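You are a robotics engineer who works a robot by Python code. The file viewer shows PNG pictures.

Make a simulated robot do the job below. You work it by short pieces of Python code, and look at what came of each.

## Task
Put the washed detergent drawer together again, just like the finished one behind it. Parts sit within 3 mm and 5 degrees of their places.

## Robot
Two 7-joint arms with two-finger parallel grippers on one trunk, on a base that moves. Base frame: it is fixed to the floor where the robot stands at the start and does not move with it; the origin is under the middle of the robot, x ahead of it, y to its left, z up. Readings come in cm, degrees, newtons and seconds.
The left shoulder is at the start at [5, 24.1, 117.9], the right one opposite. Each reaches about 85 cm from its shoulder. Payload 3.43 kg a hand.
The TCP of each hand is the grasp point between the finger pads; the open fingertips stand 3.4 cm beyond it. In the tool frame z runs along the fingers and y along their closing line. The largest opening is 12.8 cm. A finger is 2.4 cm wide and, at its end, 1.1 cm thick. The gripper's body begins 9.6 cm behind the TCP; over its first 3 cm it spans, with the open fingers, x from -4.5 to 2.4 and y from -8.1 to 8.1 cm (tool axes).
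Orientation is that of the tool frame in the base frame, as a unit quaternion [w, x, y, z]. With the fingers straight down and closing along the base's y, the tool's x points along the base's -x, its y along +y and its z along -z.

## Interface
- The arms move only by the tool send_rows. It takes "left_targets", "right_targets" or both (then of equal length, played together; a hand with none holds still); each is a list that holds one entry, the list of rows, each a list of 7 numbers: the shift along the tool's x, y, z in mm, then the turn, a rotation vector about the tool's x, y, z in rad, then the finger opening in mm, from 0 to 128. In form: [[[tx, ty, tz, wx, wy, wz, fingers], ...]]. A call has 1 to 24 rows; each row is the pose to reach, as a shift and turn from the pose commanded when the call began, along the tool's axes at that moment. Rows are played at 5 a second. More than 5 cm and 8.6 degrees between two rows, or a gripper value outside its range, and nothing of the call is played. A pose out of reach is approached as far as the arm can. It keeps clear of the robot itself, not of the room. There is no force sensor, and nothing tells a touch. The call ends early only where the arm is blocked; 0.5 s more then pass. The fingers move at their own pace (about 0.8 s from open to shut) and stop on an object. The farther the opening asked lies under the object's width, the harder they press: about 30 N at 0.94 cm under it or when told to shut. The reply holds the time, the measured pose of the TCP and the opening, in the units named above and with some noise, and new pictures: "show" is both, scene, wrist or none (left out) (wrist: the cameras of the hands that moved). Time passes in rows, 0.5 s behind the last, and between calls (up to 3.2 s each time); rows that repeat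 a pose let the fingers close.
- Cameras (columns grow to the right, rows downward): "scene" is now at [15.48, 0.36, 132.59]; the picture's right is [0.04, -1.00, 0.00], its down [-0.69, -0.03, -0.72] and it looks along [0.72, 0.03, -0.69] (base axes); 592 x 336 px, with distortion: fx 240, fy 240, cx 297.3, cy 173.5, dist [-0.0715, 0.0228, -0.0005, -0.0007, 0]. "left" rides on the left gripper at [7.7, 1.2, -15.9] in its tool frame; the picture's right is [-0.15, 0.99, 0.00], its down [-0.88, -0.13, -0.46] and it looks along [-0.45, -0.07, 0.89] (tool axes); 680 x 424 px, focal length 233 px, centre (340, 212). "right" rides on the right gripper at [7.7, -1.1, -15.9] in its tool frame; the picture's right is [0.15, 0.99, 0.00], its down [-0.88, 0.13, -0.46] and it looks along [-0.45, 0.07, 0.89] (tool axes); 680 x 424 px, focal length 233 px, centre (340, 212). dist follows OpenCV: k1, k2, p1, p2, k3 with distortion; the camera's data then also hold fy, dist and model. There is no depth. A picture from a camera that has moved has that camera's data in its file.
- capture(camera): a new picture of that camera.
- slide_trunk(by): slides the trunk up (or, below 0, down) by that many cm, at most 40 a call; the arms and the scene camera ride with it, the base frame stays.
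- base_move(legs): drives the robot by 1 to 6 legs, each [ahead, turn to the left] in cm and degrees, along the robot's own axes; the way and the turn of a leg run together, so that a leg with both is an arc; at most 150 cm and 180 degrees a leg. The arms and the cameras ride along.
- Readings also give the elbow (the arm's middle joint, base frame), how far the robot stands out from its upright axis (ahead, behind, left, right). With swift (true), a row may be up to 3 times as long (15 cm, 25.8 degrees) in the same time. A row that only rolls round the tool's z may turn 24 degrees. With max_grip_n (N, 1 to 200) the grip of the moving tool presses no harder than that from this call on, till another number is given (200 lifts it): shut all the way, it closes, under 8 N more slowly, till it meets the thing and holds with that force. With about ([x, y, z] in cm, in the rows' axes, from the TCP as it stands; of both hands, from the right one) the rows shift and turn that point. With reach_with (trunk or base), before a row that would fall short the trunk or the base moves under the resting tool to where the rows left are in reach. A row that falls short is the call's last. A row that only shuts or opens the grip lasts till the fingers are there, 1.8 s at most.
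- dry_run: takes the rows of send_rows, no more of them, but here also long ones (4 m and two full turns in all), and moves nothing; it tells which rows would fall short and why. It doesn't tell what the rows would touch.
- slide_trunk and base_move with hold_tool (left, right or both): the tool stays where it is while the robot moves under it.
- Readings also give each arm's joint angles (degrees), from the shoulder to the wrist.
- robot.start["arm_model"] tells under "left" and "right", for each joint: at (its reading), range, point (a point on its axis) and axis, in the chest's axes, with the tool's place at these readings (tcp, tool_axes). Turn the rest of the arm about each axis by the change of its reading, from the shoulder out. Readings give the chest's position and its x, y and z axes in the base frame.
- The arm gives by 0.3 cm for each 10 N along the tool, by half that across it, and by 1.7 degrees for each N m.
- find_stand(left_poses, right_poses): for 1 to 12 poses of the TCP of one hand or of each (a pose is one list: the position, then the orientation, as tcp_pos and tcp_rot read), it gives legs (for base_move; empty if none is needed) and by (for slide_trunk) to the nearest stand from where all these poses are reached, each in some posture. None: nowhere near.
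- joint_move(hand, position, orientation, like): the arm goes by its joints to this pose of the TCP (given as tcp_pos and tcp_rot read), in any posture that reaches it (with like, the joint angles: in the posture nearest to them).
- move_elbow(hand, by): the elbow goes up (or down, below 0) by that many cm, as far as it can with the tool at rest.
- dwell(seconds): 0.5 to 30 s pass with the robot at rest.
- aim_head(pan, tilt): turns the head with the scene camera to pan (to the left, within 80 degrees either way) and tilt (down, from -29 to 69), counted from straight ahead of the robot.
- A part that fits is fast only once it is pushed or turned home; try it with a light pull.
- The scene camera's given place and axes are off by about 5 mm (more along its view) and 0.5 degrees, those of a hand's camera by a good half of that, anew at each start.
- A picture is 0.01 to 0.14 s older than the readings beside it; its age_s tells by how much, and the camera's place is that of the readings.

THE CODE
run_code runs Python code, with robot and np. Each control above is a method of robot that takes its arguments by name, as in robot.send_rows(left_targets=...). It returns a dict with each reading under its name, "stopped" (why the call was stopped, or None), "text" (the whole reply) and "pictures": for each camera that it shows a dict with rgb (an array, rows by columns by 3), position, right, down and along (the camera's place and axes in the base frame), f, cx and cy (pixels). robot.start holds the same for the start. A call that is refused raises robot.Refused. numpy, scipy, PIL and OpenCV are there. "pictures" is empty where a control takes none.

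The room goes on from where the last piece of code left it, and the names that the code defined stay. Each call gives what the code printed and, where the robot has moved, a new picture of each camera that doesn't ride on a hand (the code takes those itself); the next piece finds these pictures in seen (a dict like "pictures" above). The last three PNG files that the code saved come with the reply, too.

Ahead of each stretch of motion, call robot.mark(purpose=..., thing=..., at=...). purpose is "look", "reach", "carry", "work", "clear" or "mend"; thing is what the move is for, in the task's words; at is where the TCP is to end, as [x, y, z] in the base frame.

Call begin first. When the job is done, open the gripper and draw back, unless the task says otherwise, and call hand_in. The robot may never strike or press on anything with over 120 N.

Request:
begin()

```text
The code runs in /workdir/runs/start0.
time: 0.0
left_tcp_pos: [47.06, 19.11, 110.47]
left_tcp_rot: [0.0, -0.001, 1.0, 0.0]
left_opening: 12.81
left_joint angles: [104.3, 38.2, -80.5, 91.7, -77.7, 107.7, -123.6]
left_elbow: [29.65, 41.29, 124.32]
right_tcp_pos: [32.27, -18.72, 112.59]
right_tcp_rot: [0.001, 0.0, 1.0, 0.0]
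right_opening: 12.79
right_joint angles: [107.1, 48.2, -70.5, 121.7, -61.9, 110.1, -99.4]
right_elbow: [26.24, -45.98, 125.11]
trunk travel left (down, up): [-35.0, 5.1]
robot x, y, heading: [-0.09, -0.0, 0.0]
stands out: [51.8, 28.0, 48.4, 52.6]
chest position: [-0.14, 0.01, 117.96]
chest axes: [[1.0, 0.0, 0.0], [0.0, 1.0, 0.0], [0.0, 0.0, 1.0]]
head pan, tilt: [2.4, 43.8]
at 0 s; pictures: scene
```

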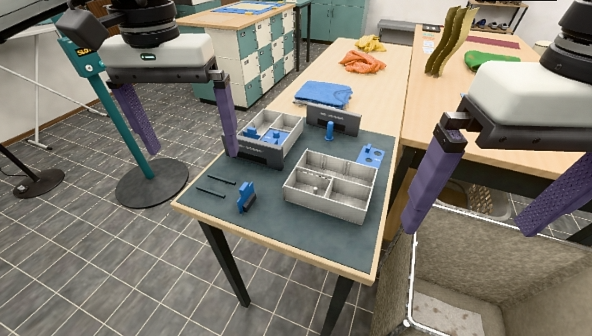

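```python
from PIL import Image
import cv2, json
print({k:v for k,v in robot.start.items() if k not in('pictures','text')})
def save(p,name,s=1,crop=None):
    a=p['rgb']
    if crop: a=a[crop[1]:crop[3],crop[0]:crop[2]]
    if s!=1: a=cv2.resize(a,None,fx=s,fy=s,interpolation=cv2.INTER_CUBIC)
    Image.fromarray(a).save(name)
P0={}
for c in ['scene','left','right']:
    r=robot.capture(camera=c)
    P0[c]=r['pictures'][c]
    print(c,{k:v for k,v in P0[c].items() if k!='rgb'})
save(P0['scene'],'s.png',5,(160,70,420,290))
save(P0['left'],'l.png',2)
save(P0['right'],'r.png',2)
```

```text
{'stopped': None, 'time': 0.0, 'left_tcp_pos': [47.06, 19.11, 110.47], 'left_tcp_rot': [0.0, -0.001, 1.0, 0.0], 'left_opening': 12.81, 'left_joint angles': [104.3, 38.2, -80.5, 91.7, -77.7, 107.7, -123.6], 'left_elbow': [29.65, 41.29, 124.32], 'right_tcp_pos': [32.27, -18.72, 112.59], 'right_tcp_rot': [0.001, 0.0, 1.0, 0.0], 'right_opening': 12.79, 'right_joint angles': [107.1, 48.2, -70.5, 121.7, -61.9, 110.1, -99.4], 'right_elbow': [26.24, -45.98, 125.11], 'trunk travel left (down, up)': [-35.0, 5.1], 'robot x, y, heading': [-0.09, -0.0, 0.0], 'stands out': [51.8, 28.0, 48.4, 52.6], 'chest position': [-0.14, 0.01, 117.96], 'chest axes': [[1.0, 0.0, 0.0], [0.0, 1.0, 0.0], [0.0, 0.0, 1.0]], 'head pan, tilt': [2.4, 43.8], 'arm_model': {'left': {'at': [104.28, 38.18, -80.51, 91.66, -77.69, 107.68, -123.56], 'range': [[-66.0, 170.0], [-23.0, 147.0], [-147.0, 147.0], [2.0, 144.0], [-164.0, 164.0], [-115.0, 115.0], [-172.0, 172.0]], 'point': [[5.0, 17.67, 0.0], [5.0, 24.11, 0.0], [12.08, 29.86, 1.8], [29.71, 41.73, 6.63], [36.34, 35.31, 9.96], [47.11, 19.13, 16.17], [47.11, 19.13, 10.67]], 'axis': [[0.0, -1.0, 0.0], [-0.2467, 0.0, 0.9691], [-0.7617, -0.6182, -0.1939], [0.342, -0.1296, -0.9307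], [-0.528, 0.7928, -0.3044], [0.8324, 0.5542, -0.0003], [-0.0001, 0.0008, 1.0]], 'slides': [False, False, False, False, False, False, False], 'tcp': [47.11, 19.12, -7.43], 'tool_axes': [[-1.0, -0.0016, -0.0001], [-0.0016, 1.0, -0.0008], [0.0001, -0.0008, -1.0]]}, 'right': {'at': [107.06, 48.17, -70.51, 121.69, -61.9, 110.11, -99.39], 'range': [[-66.0, 170.0], [-23.0, 147.0], [-147.0, 147.0], [2.0, 144.0], [-164.0, 164.0], [-115.0, 115.0], [-172.0, 172.0]], 'point': [[5.0, -17.68, 0.0], [5.0, -24.12, 0.0], [10.93, -31.05, 1.82], [25.91, -45.96, 7.11], [29.07, -37.67, 11.3], [32.2, -18.77, 18.32], [32.2, -18.77, 12.82]], 'axis': [[0.0, -1.0, 0.0], [0.2933, 0.0, -0.956], [0.6375, -0.7452, 0.1956], [-0.5142, -0.2225, 0.8283], [0.1532, 0.9264, 0.344], [-0.9866, 0.1632, 0.0], [0.0, 0.0001, -1.0]], 'slides': [False, False, False, False, False, False, False], 'tcp': [32.19, -18.77, -5.28], 'tool_axes': [[-1.0, 0.0, 0.0], [0.0, 1.0, 0.0001], [0.0, 0.0001, -1.0]]}}}
scene {'position': array([ 15.48,   0.36, 132.59]), 'right': array([ 0.0423, -0.9991,  0.    ]), 'down': array([-0.691 , -0.0292, -0.7223]), 'along': array([ 0.7216,  0.0305, -0.6916]), 'f': 240.0, 'cx': 297.3, 'cy': 173.5, 'fy': 240.0, 'dist': array([-0.0715,  0.0228, -0.0005, -0.0007,  0.    ]), 'model': 'radial', 'age_s': 0.081}
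left {'position': array([ 39.3 ,  20.3 , 126.48]), 'right': array([ 0.1454,  0.9894, -0.0025]), 'down': array([ 0.8803, -0.1283,  0.4567]), 'along': array([ 0.4516, -0.0686, -0.8896]), 'f': 233.4, 'cx': 340.0, 'cy': 212.0, 'age_s': 0.079}
right {'position': array([ 24.55, -19.99, 128.46]), 'right': array([-1.456e-01,  9.893e-01, -9.000e-04]), 'down': array([0.8806, 0.13  , 0.4555]), 'along': array([ 0.4508,  0.0655, -0.8902]), 'f': 233.4, 'cx': 340.0, 'cy': 212.0, 'age_s': 0.086}
at 0 s; pictures: s.png, l.png, r.png
```

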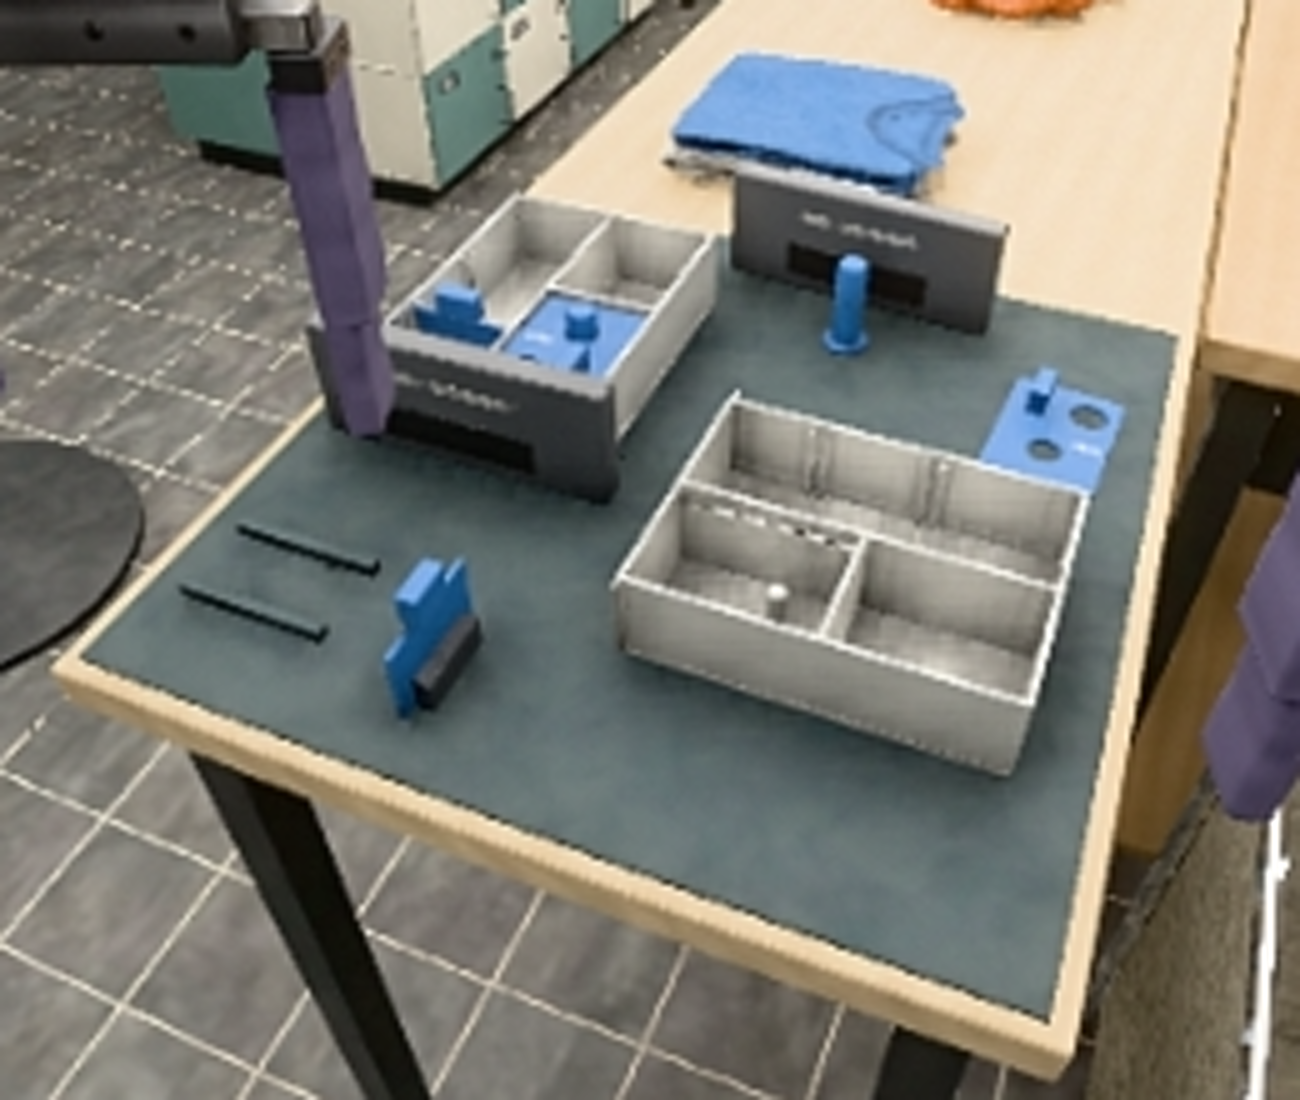

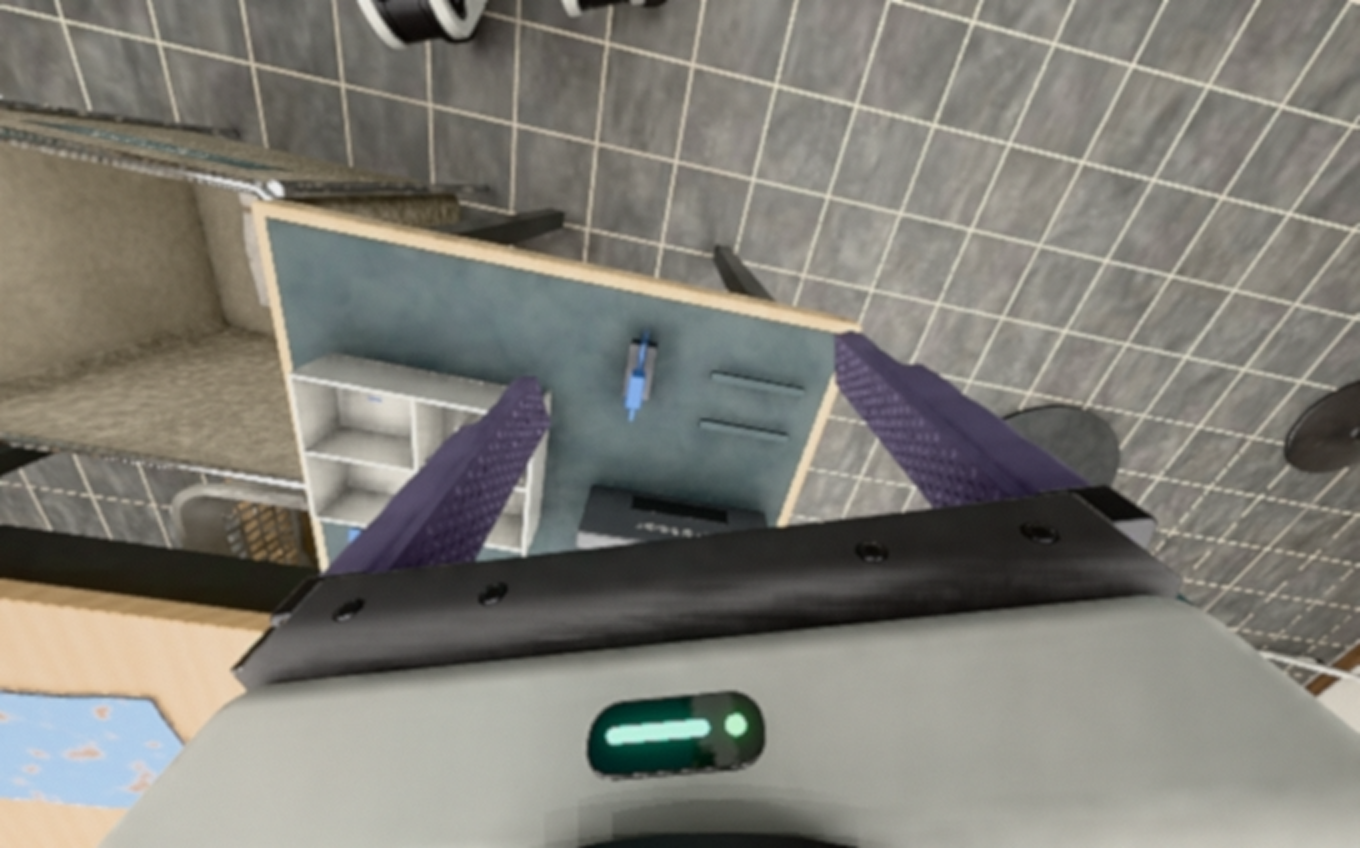

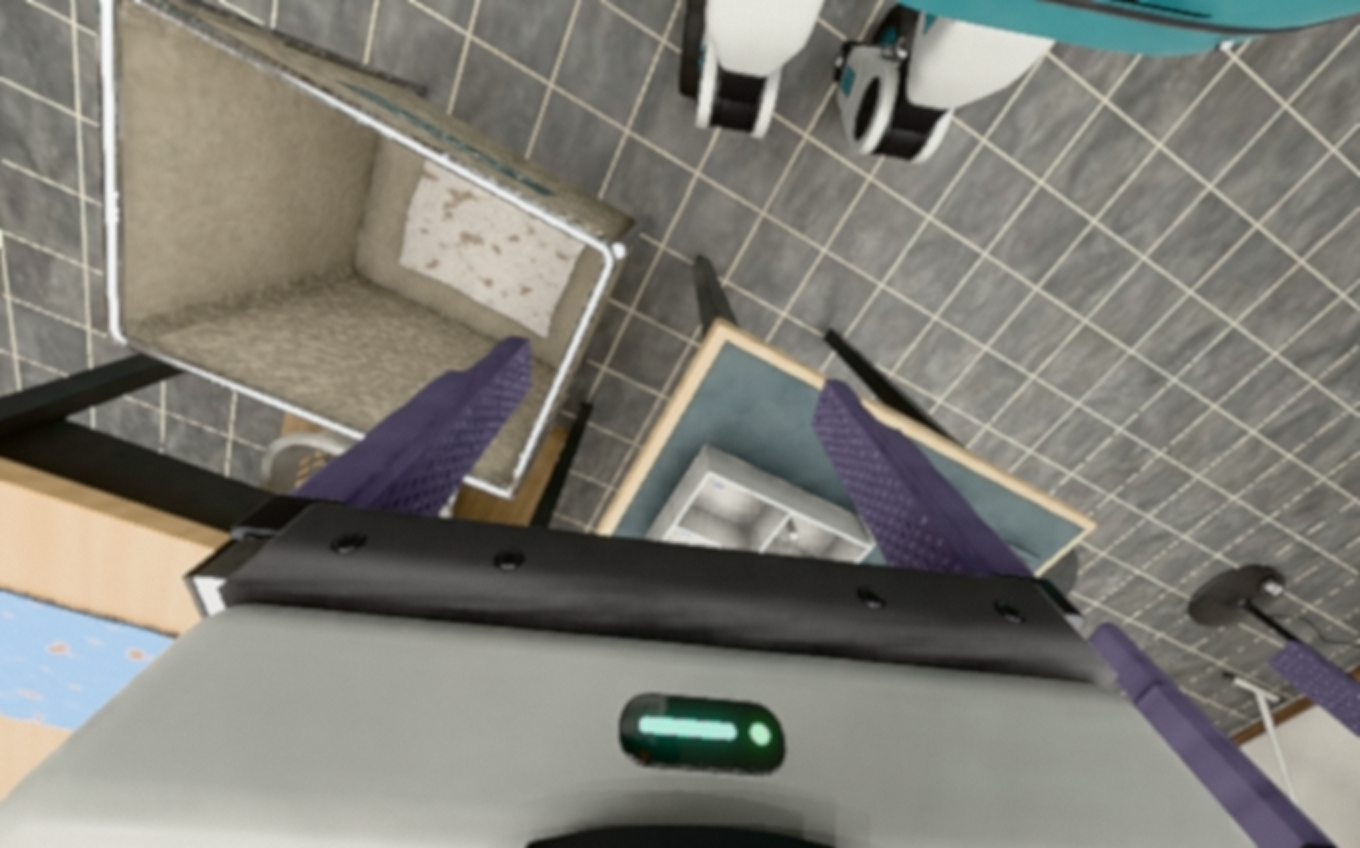

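```python
from scipy.spatial.transform import Rotation as Rot
from scipy.optimize import least_squares
np.set_printoptions(precision=2,suppress=True,linewidth=150)
def camR(p):
    M=np.array([p['right'],p['down'],p['along']]); u,s,vt=np.linalg.svd(M); return u@vt
def ray(p,uv):
    u,v=uv
    if 'dist' in p:
        K=np.array([[p['f'],0,p['cx']],[0,p['fy'],p['cy']],[0,0,1]])
        x,y=cv2.undistortPoints(np.array([[[u,v]]],float),K,np.array(p['dist'],float))[0,0]
    else: x=(u-p['cx'])/p['f']; y=(v-p['cy'])/p['f']
    d=camR(p).T@np.array([x,y,1.]); return np.array(p['position'],float),d/np.linalg.norm(d)
def proj(p,X):
    X=np.atleast_2d(np.array(X,float)); c=(X-p['position'])@camR(p).T
    x=c[:,0]/c[:,2]; y=c[:,1]/c[:,2]
    if 'dist' in p:
        k1,k2,p1,p2,k3=p['dist']; r2=x*x+y*y; g=1+k1*r2+k2*r2*r2+k3*r2**3
        x,y=x*g+2*p1*x*y+p2*(r2+2*x*x), y*g+p1*(r2+2*y*y)+2*p2*x*y
    return np.stack([x*p['f']+p['cx'],y*p['f']+p['cy']],1)
def onz(p,uv,z):
    o,d=ray(p,uv); return o+d*(z-o[2])/d[2]
def tri(*obs):
    A=np.zeros((3,3)); b=np.zeros(3)
    for p,uv in obs:
        o,d=ray(p,uv); M=np.eye(3)-np.outer(d,d); A+=M; b+=M@o
    X=np.linalg.solve(A,b)
    return X,[np.round(proj(p,X)[0]-uv,1) for p,uv in obs]
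def avg(c,n=8):
    ps=[robot.capture(camera=c)['pictures'][c] for i in range(n)]
    p=dict(ps[-1]); p['rgb']=np.mean([q['rgb'].astype(float) for q in ps],0).round().astype(np.uint8)
    for k in ['position','right','down','along']: p[k]=np.mean([q[k] for q in ps],0)
    return p
from PIL import ImageDraw
def zoom(p,name,crop,s,pts=None,lines=None,grid=10,gamma=1):
    a=p['rgb'][crop[1]:crop[3],crop[0]:crop[2]]
    if gamma!=1: a=(255*(a/255.)**gamma).astype(np.uint8)
    a=cv2.resize(a,None,fx=s,fy=s,interpolation=cv2.INTER_CUBIC)
    im=Image.fromarray(a); d=ImageDraw.Draw(im)
    T=lambda u,v:((u-crop[0]+.5)*s-.5,(v-crop[1]+.5)*s-.5)
    if grid:
        for u in range((crop[0]//grid+1)*grid,crop[2],grid):
            x,_=T(u,0); d.line([x,0,x,8],fill=(255,255,0)); d.text((x-8,9),str(u),fill=(255,255,0))
        for v in range((crop[1]//grid+1)*grid,crop[3],grid):
            _,y=T(0,v); d.line([0,y,8,y],fill=(255,255,0)); d.text((10,y-5),str(v),fill=(255,255,0))
    if pts is not None:
        for u,v in proj(p,pts):
            x,y=T(u,v); d.ellipse([x-2,y-2,x+2,y+2],outline=(255,0,0))
    if lines is not None:
        for L in lines:
            d.line([T(*q) for q in proj(p,L)],fill=(255,0,0))
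    im.save(name)
def unz(crop,s,x,y): return ((x+.5)/s-.5+crop[0],(y+.5)/s-.5+crop[1])
for c in P0: P0[c]=avg(c)
S=lambda x,y:unz((160,70),5,x,y)
H=lambda x,y:unz((0,0),2,x,y)
print(tri((P0['scene'],S(1050,1022)),(P0['left'],H(268,218)),(P0['right'],H(728,340))))
print(tri((P0['scene'],S(80,658)),(P0['right'],H(1078,527))))
print(tri((P0['scene'],S(1030,702)),(P0['left'],H(293,376)),(P0['right'],H(706,470))))
print(tri((P0['scene'],S(182,591)),(P0['left'],H(803,388))))
print(tri((P0['scene'],S(324,632)),(P0['left'],H(712,374))))
zoom(P0['scene'],'a.png',(215,95,315,180),12)
zoom(P0['scene'],'b.png',(275,95,395,230),9)
zoom(P0['left'],'c.png',(130,140,430,290),5)
```

```text
(array([ 36.77, -13.57,  84.71]), [array([ 0.3, -1.1]), array([ 0.6, -0. ]), array([ 0.2, -1.1])])
(array([55.69, 35.76, 81.63]), [array([0.2, 1.1]), array([0.4, 1.2])])
(array([ 48.69, -13.76,  89.99]), [array([1.4, 0.5]), array([1. , 0.2]), array([1. , 0.5])])
(array([57.66, 29.22, 85.85]), [array([ 0.5, -0.3]), array([ 0.5, -0.6])])
(array([55.12, 20.85, 85.82]), [array([ 0.1, -0.1]), array([ 0.1, -0.2])])
at 0 s; pictures: a.png, b.png, c.png
```

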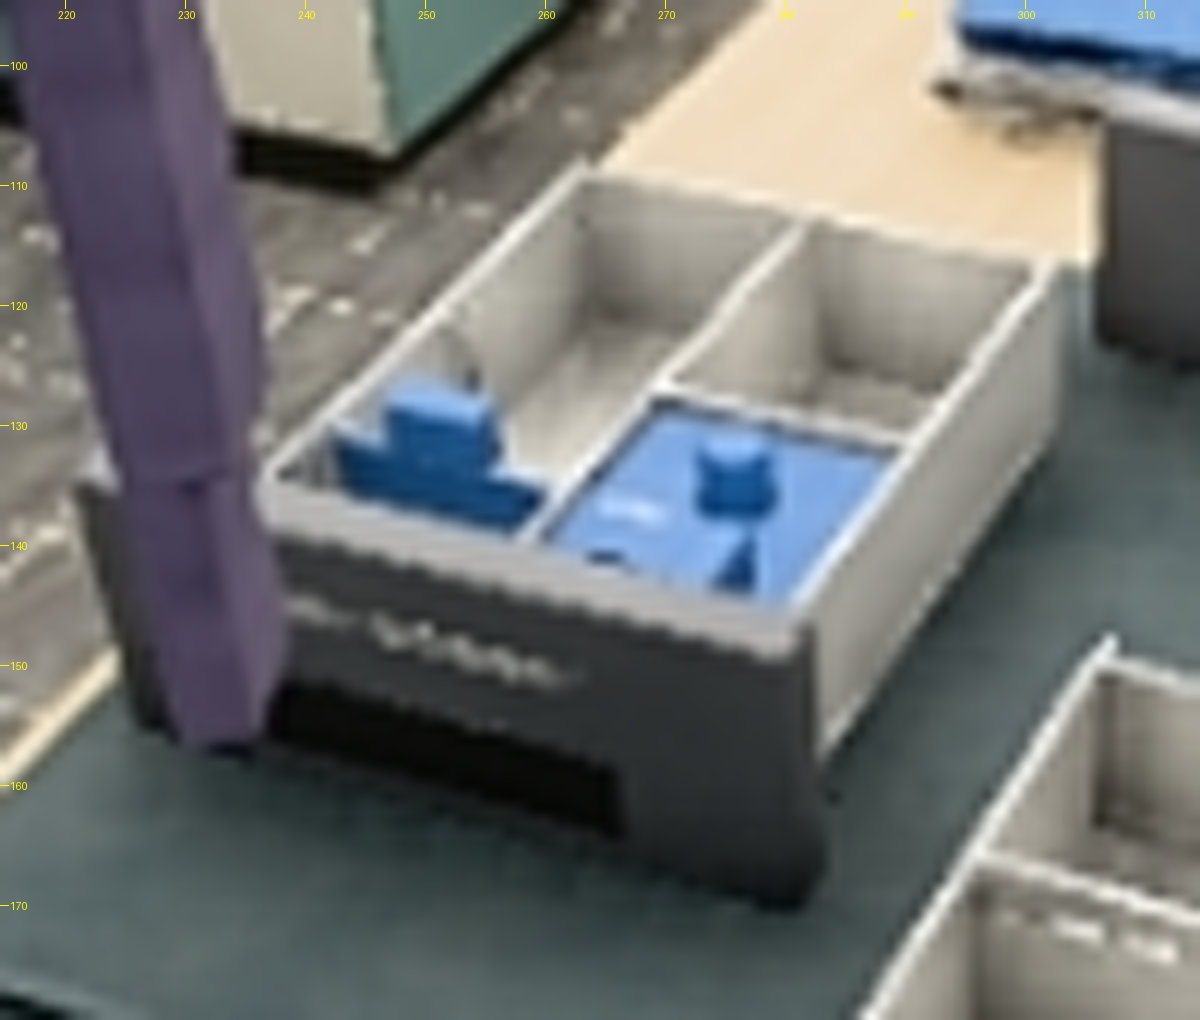

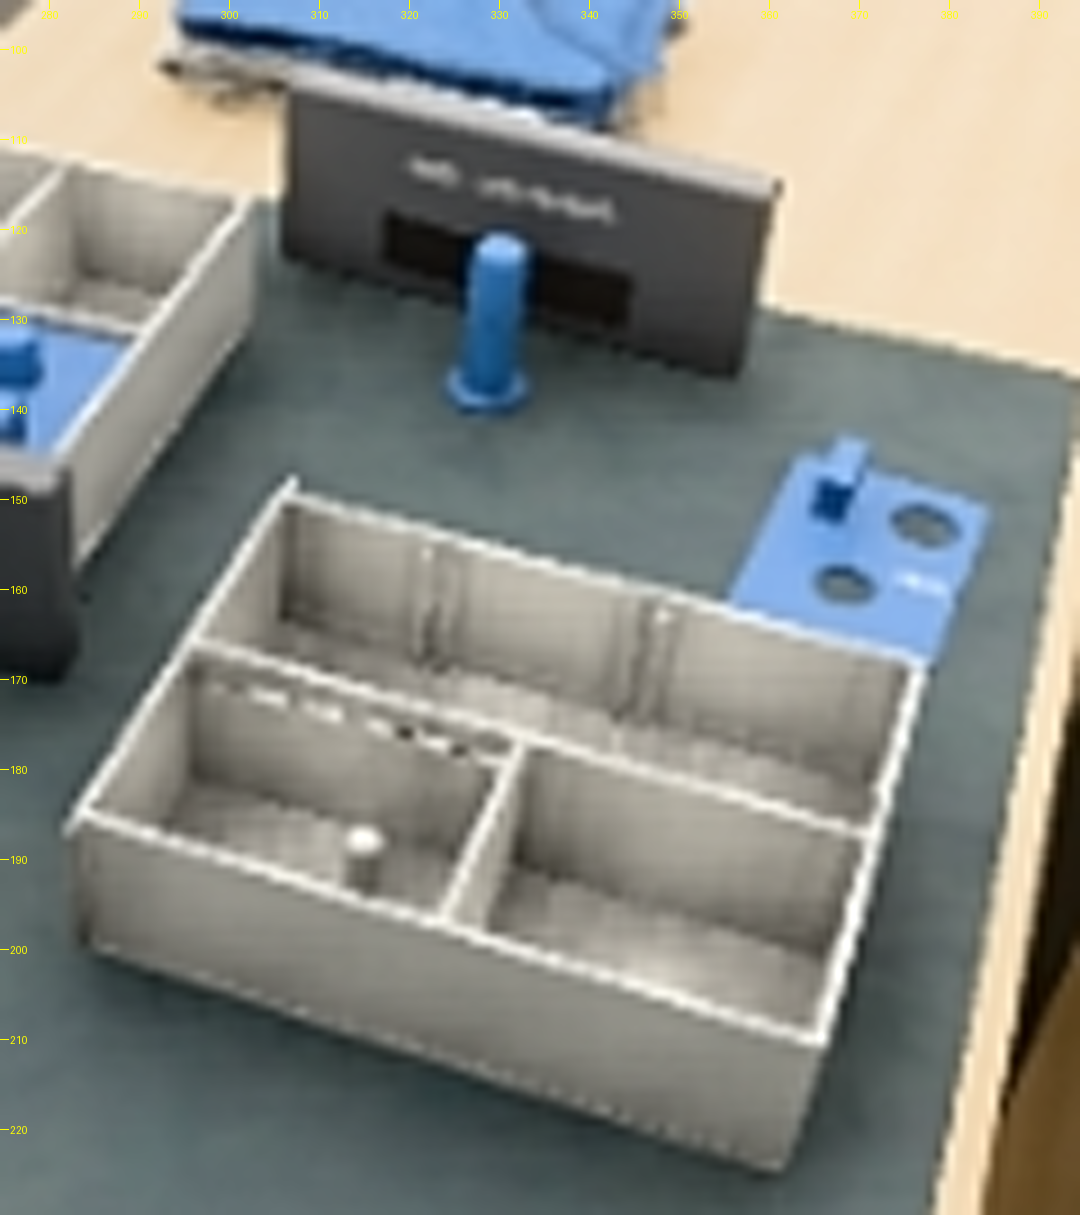

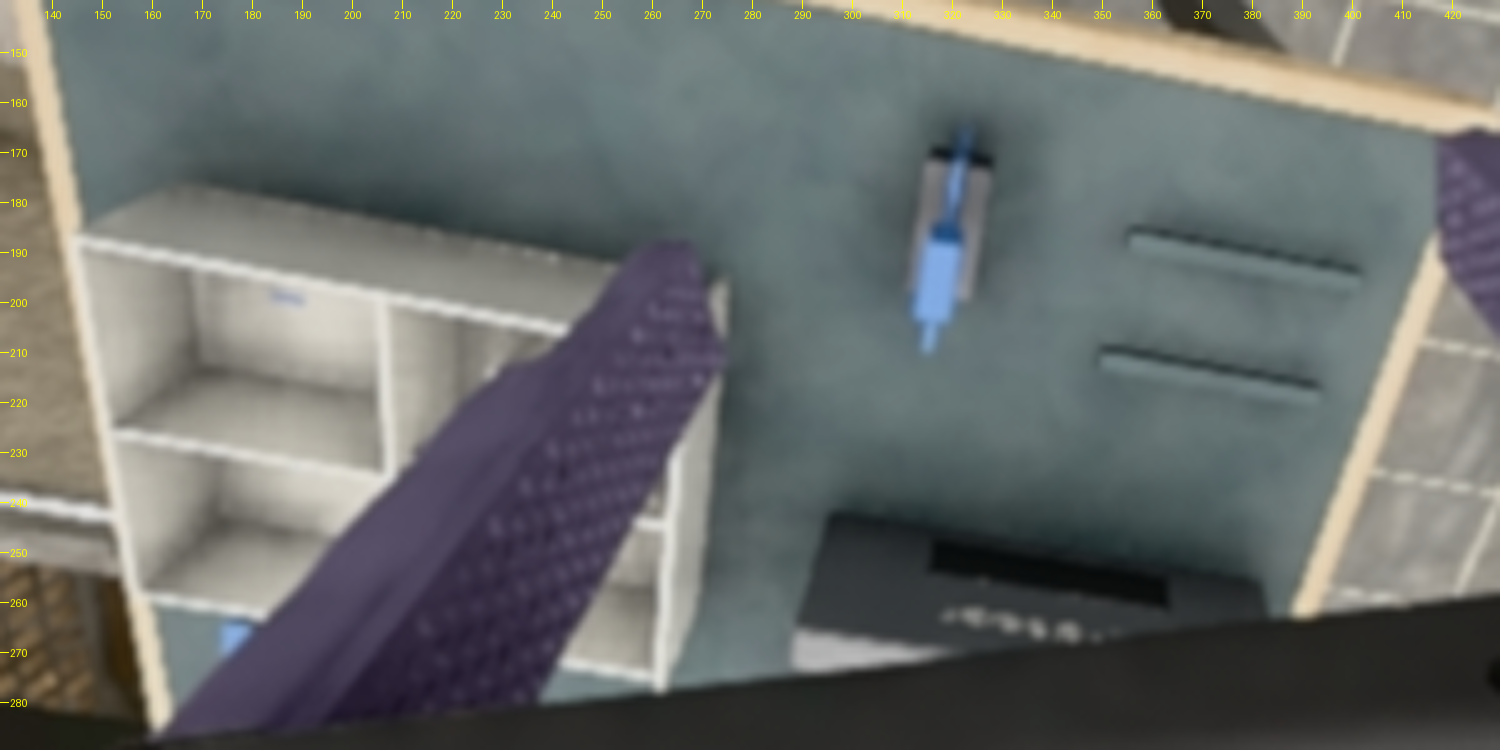

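```python
sc=P0['scene']
B=lambda x,y:unz((275,95),9,x,y)
A=lambda x,y:unz((215,95),12,x,y)
C=lambda x,y:unz((130,140),5,x,y)
print('drawer corners')
print(tri((sc,B(822,1040)),(P0['left'],C(77,240))))
print(tri((sc,B(868,832)),(P0['left'],C(112,433))))
print(tri((sc,B(520,742)),(P0['left'],C(388,473))))
print(tri((sc,B(290,492)),(P0['left'],C(660,678))))
print(tri((sc,B(922,668)),(P0['left'],C(140,595))))
print('bottom',tri((sc,B(782,1172)),(P0['left'],C(175,185))))
print('div top',tri((sc,S(418,580)),(P0['left'],C(937,281))))
z0=85
for n,uv,z in [('tube base',B(487,388),z0),('panel L',B(283,255),z0),('panel R',B(740,378),z0),('plate',B(800,457),z0+.3),('plate',B(990,507),z0+.3),
  ('fin panel R',A(800,908),z0),('fin L',A(140,735),z0),('fin backL',A(585,172),90.5),('fin backR',A(1050,262),90.5),('mat far R',S(1175,337),z0),('mat near L',S(80,658),z0),('mat near R',S(1050,1022),z0)]:
    print(n,onz(sc,uv,z))
print('wheels',onz(P0['right'],H(735,135),5),onz(P0['right'],H(905,162),5))
print('legs',onz(P0['right'],H(703,260),0),onz(P0['right'],H(830,333),0), onz(P0['left'],H(722,250),0),onz(P0['left'],H(560,215),0))
print('basket',tri((P0['right'],H(617,250)),(P0['left'],H(273,188)),(sc,(410,324))))
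print('basket foot',onz(P0['right'],H(632,222),0))
```

```text
drawer corners
(array([ 48.35, -13.38,  90.66]), [array([ 0.2, -0.3]), array([ 0.3, -0.4])])
(array([ 55.24, -15.69,  90.89]), [array([ 0.3, -0.5]), array([ 0.5, -0.7])])
(array([58.17, -6.6 , 91.  ]), [array([ 0.3, -0.5]), array([ 0.4, -0.7])])
(array([69.26, -0.06, 90.69]), [array([ 0. , -0.1]), array([ 0.1, -0.1])])
(array([ 62.3 , -18.63,  90.52]), [array([ 0.3, -0.7]), array([ 0.6, -0.9])])
bottom (array([ 48.08, -13.38,  85.58]), [array([ 0.5, -0.7]), array([ 0.6, -0.9])])
div top (array([53.27, 14.5 , 92.06]), [array([ 0.3, -0.3]), array([ 0.4, -0.5])])
tube base [83.23 -7.48 85.  ]
panel L [92.26  0.39 85.  ]
panel R [ 84.36 -17.22  85.  ]
plate [ 79.04 -18.61  85.3 ]
plate [ 76.43 -24.98  85.3 ]
fin panel R [66.32  7.2  85.  ]
fin L [72.19 25.   85.  ]
fin backL [92.09 15.7  90.5 ]
fin backR [87.45  1.79 90.5 ]
mat far R [ 84.81 -30.44  85.  ]
mat near L [53.39 33.61 85.  ]
mat near R [ 36.4  -13.39  85.  ]
wheels [12.72 -9.42  5.  ] [12.23 30.42  5.  ]
legs [ 40.86 -11.75   0.  ] [54.91 26.8   0.  ] [55.45 28.33  0.  ] [ 41.49 -10.5    0.  ]
basket (array([ 32.66, -27.13,  65.3 ]), [array([-0.4, -1.4]), array([-0., -0.]), array([-0.8, -1.4])])
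basket foot [ 34.46 -31.05   0.  ]
at 0 s; pictures: none, as the robot has not moved
```

```python
zoom(P0['right'],'a.png',(320,0,680,110),4,grid=20,gamma=.8)
zoom(P0['left'],'b.png',(100,0,460,150),4,grid=20,gamma=.8)
def Rdown(yaw,tilt=0,tdir=None):
    # yaw: heading (deg) of tool -x ; tilt: fingers lean toward heading tdir
    R=Rot.from_euler('z',yaw,degrees=True).as_matrix()@np.diag([-1.,1,-1])
    if tilt:
        a=np.radians(yaw if tdir is None else tdir); ax=np.array([np.sin(a),-np.cos(a),0])
        R=Rot.from_rotvec(ax*np.radians(tilt)).as_matrix()@R
    return R
def quat(R):
    q=Rot.from_matrix(R).as_quat(); return [q[3],q[0],q[1],q[2]]
def Rq(q): return Rot.from_quat([q[1],q[2],q[3],q[0]]).as_matrix()
def pose(p,R): return [float(x) for x in list(p)+quat(R)]
print(Rdown(0,20))
for name,ps in [('panel',[pose([88,-8.4,96],Rdown(70))]),('panel2',[pose([88,-8.4,96],Rdown(-110))]),('tube',[pose([83,-7.5,93],Rdown(-20))]),('plate',[pose([77,-20,89],Rdown(-20))])]:
    print(name,robot.find_stand(right_poses=ps)['text'])
```

```text
[[-0.94  0.    0.34]
 [ 0.    1.    0.  ]
 [-0.34  0.   -0.94]]
panel legs: [[0.0, 45.0], [31.82, 0.0], [0.0, -15.0]]
by: 0.0
panel2 legs: [[0.0, 45.0], [31.82, 0.0], [0.0, -15.0]]
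by: 0.0
tube legs: [[0.0, 45.0], [31.82, 0.0], [0.0, -15.0]]
by: 0.0
plate legs: [[0.0, 26.6], [16.77, 0.0], [0.0, 3.4]]
by: 0.0
at 0 s; pictures: scene, a.png, b.png
```

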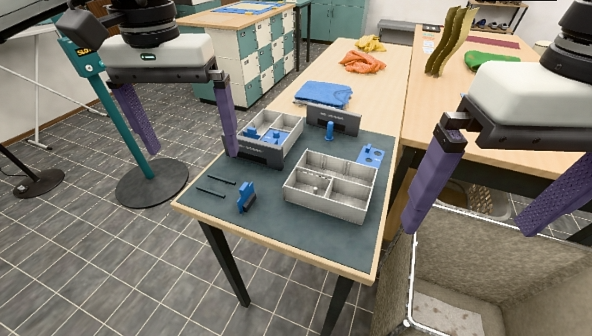

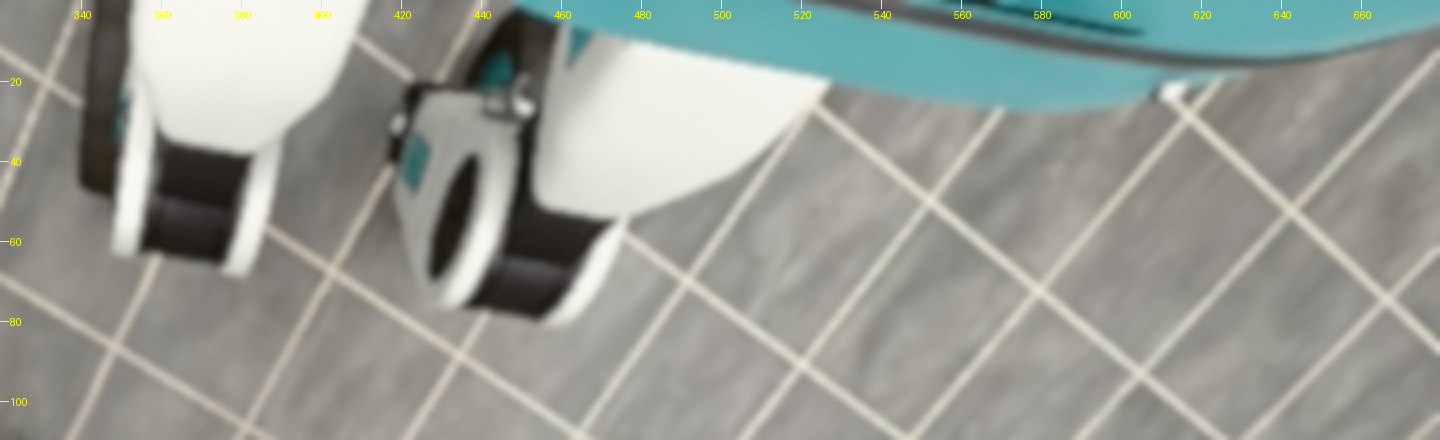

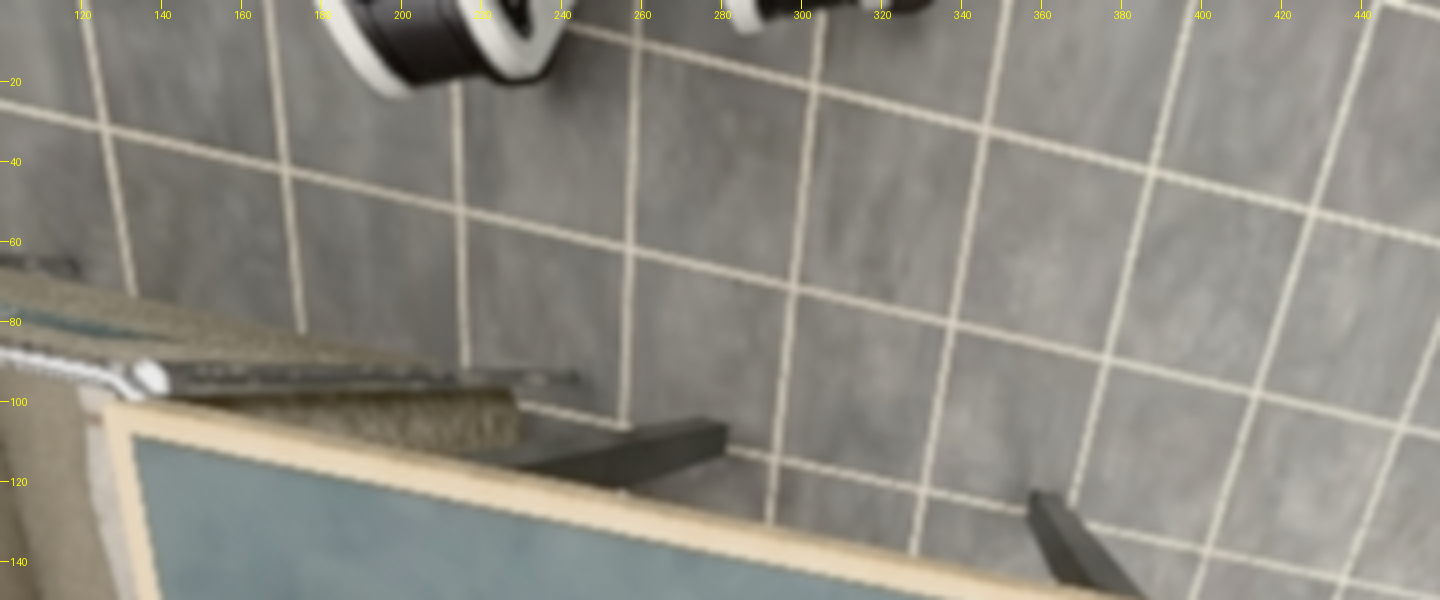

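```python
print(tri((P0['right'],(351,62)),(P0['left'],(197,23))))
print('stanchion',onz(sc,(152,182),0))
robot.mark(purpose='reach',thing='detergent drawer parts',at=[57.5,5.1,112.6])
r=robot.base_move(legs=[[0,38.6],[28.7,0],[0,-28.6]])
print(r['text'])
robot.mark(purpose='look',thing='finished drawer and parts',at=r['right_tcp_pos'])
r=robot.aim_head(pan=-33,tilt=46)
print(r['text'])
P1={c:avg(c) for c in ['scene','left','right']}
zoom(P1['scene'],'a.png',(0,0,592,336),2,grid=50)
zoom(P1['right'],'b.png',(0,0,680,424),2,grid=50)
zoom(P1['left'],'c.png',(0,0,680,424),2,grid=50)
```

```text
(array([ 15.73, -17.94,  42.17]), [array([-0.1,  0.3]), array([-0. , -0.4])])
stanchion [139.26 120.13   0.  ]
time: 5.5
left_tcp_pos: [64.22, 45.82, 110.42]
left_tcp_rot: [0.0, -0.098, 0.995, 0.0]
left_opening: 12.81
left_joint angles: [104.2, 38.2, -80.4, 91.7, -77.7, 107.7, -123.5]
left_elbow: [42.81, 64.82, 124.65]
right_tcp_pos: [56.83, 5.71, 112.52]
right_tcp_rot: [0.0, -0.097, 0.995, 0.0]
right_opening: 12.79
right_joint angles: [107.0, 48.2, -70.4, 121.6, -61.9, 110.2, -99.5]
right_elbow: [55.95, -22.37, 125.31]
trunk travel left (down, up): [-35.0, 5.1]
robot x, y, heading: [21.63, 17.97, 11.1]
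stands out: [51.8, 28.0, 48.4, 52.6]
chest position: [21.54, 17.93, 117.88]
chest axes: [[0.981, 0.1938, 0.0], [-0.1938, 0.981, 0.0002], [0.0001, -0.0002, 1.0]]
head pan, tilt: [2.4, 43.8]
time: 6.9
left_tcp_pos: [64.23, 45.82, 110.41]
left_tcp_rot: [0.0, -0.097, 0.995, 0.0]
left_opening: 12.81
left_joint angles: [104.2, 38.2, -80.4, 91.7, -77.7, 107.7, -123.5]
left_elbow: [42.81, 64.82, 124.65]
right_tcp_pos: [56.82, 5.71, 112.52]
right_tcp_rot: [0.0, -0.097, 0.995, 0.0]
right_opening: 12.79
right_joint angles: [107.0, 48.2, -70.4, 121.6, -61.9, 110.2, -99.4]
right_elbow: [56.04, -22.34, 125.1]
trunk travel left (down, up): [-35.0, 5.1]
robot x, y, heading: [21.63, 17.98, 11.1]
stands out: [51.8, 28.0, 48.4, 52.6]
chest position: [21.54, 17.95, 117.88]
chest axes: [[0.9811, 0.1935, 0.0], [-0.1935, 0.9811, 0.0], [0.0, 0.0, 1.0]]
head pan, tilt: [-33.1, 46.0]
at 7 s; pictures: scene, a.png, b.png, c.png
```

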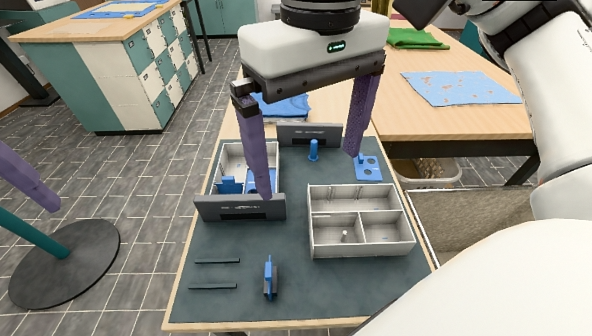

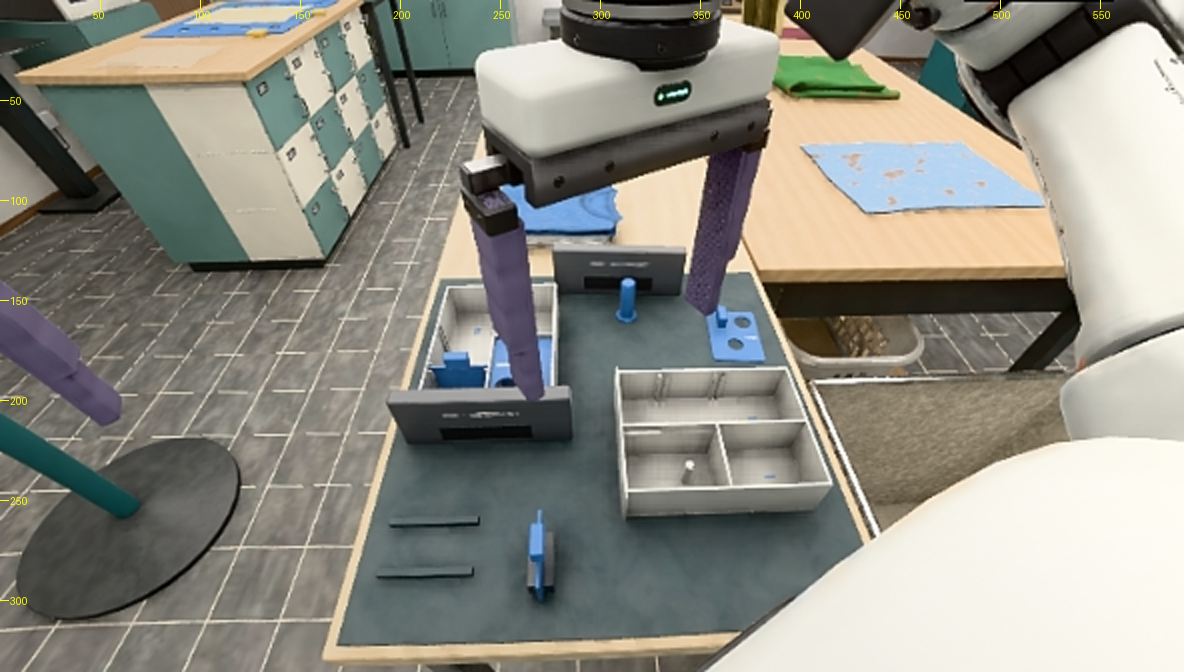

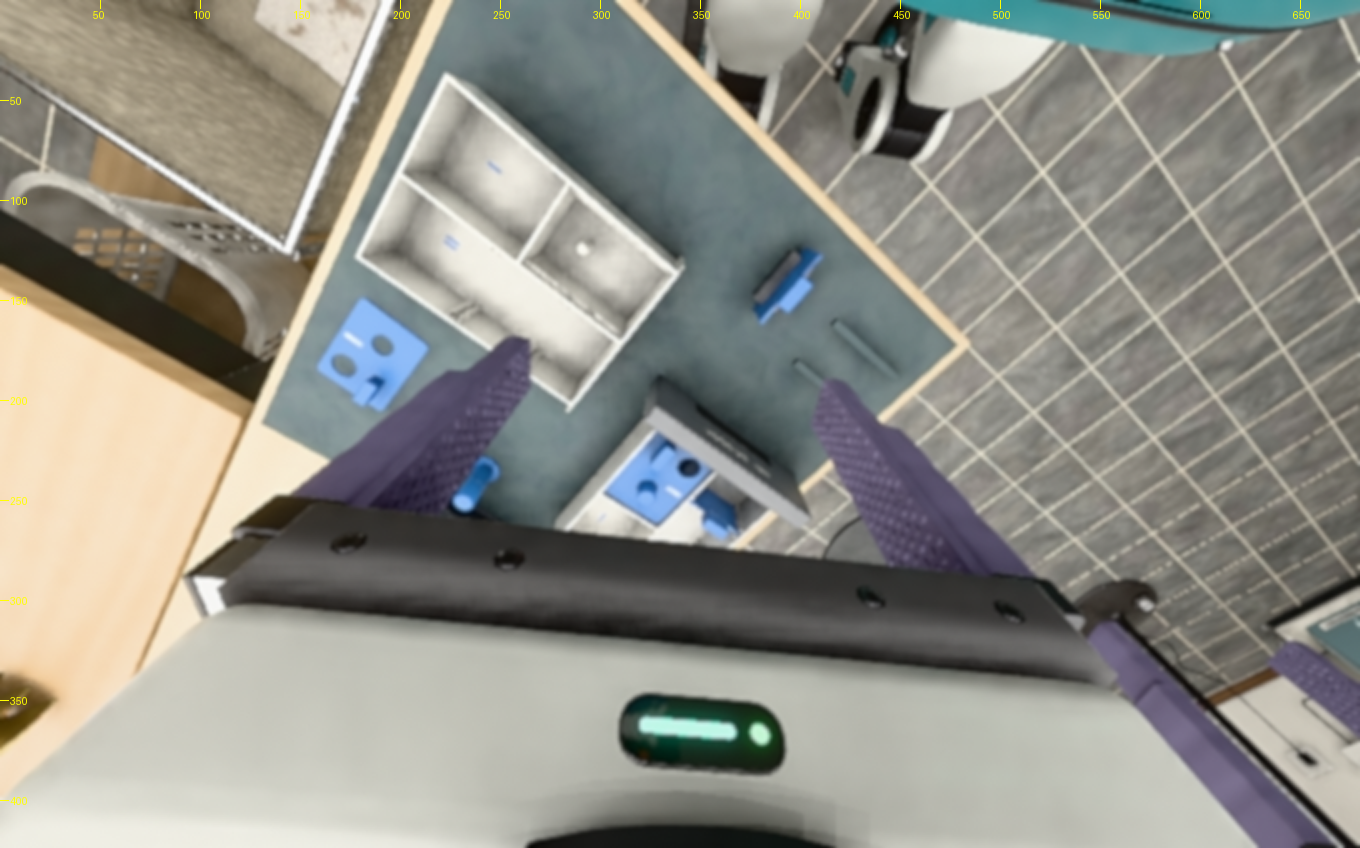

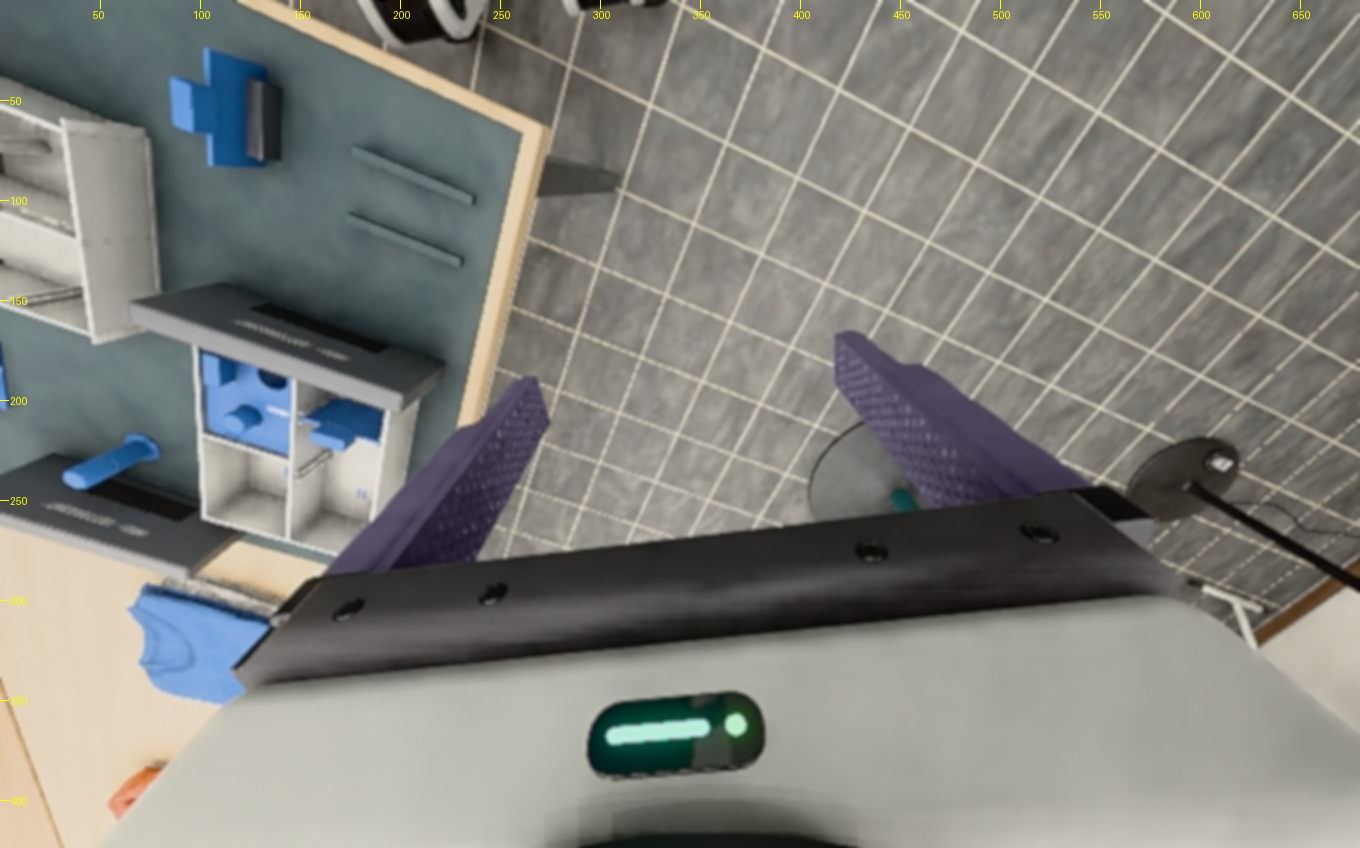

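```python
zoom(P1['left'],'a.png',(0,130,240,300),6,grid=10,gamma=.8)
zoom(P1['right'],'b.png',(140,20,430,290),5,grid=10)
zoom(P1['scene'],'c.png',(180,110,430,310),6,grid=10)
```

```text
at 7 s; pictures: a.png, b.png, c.png
```

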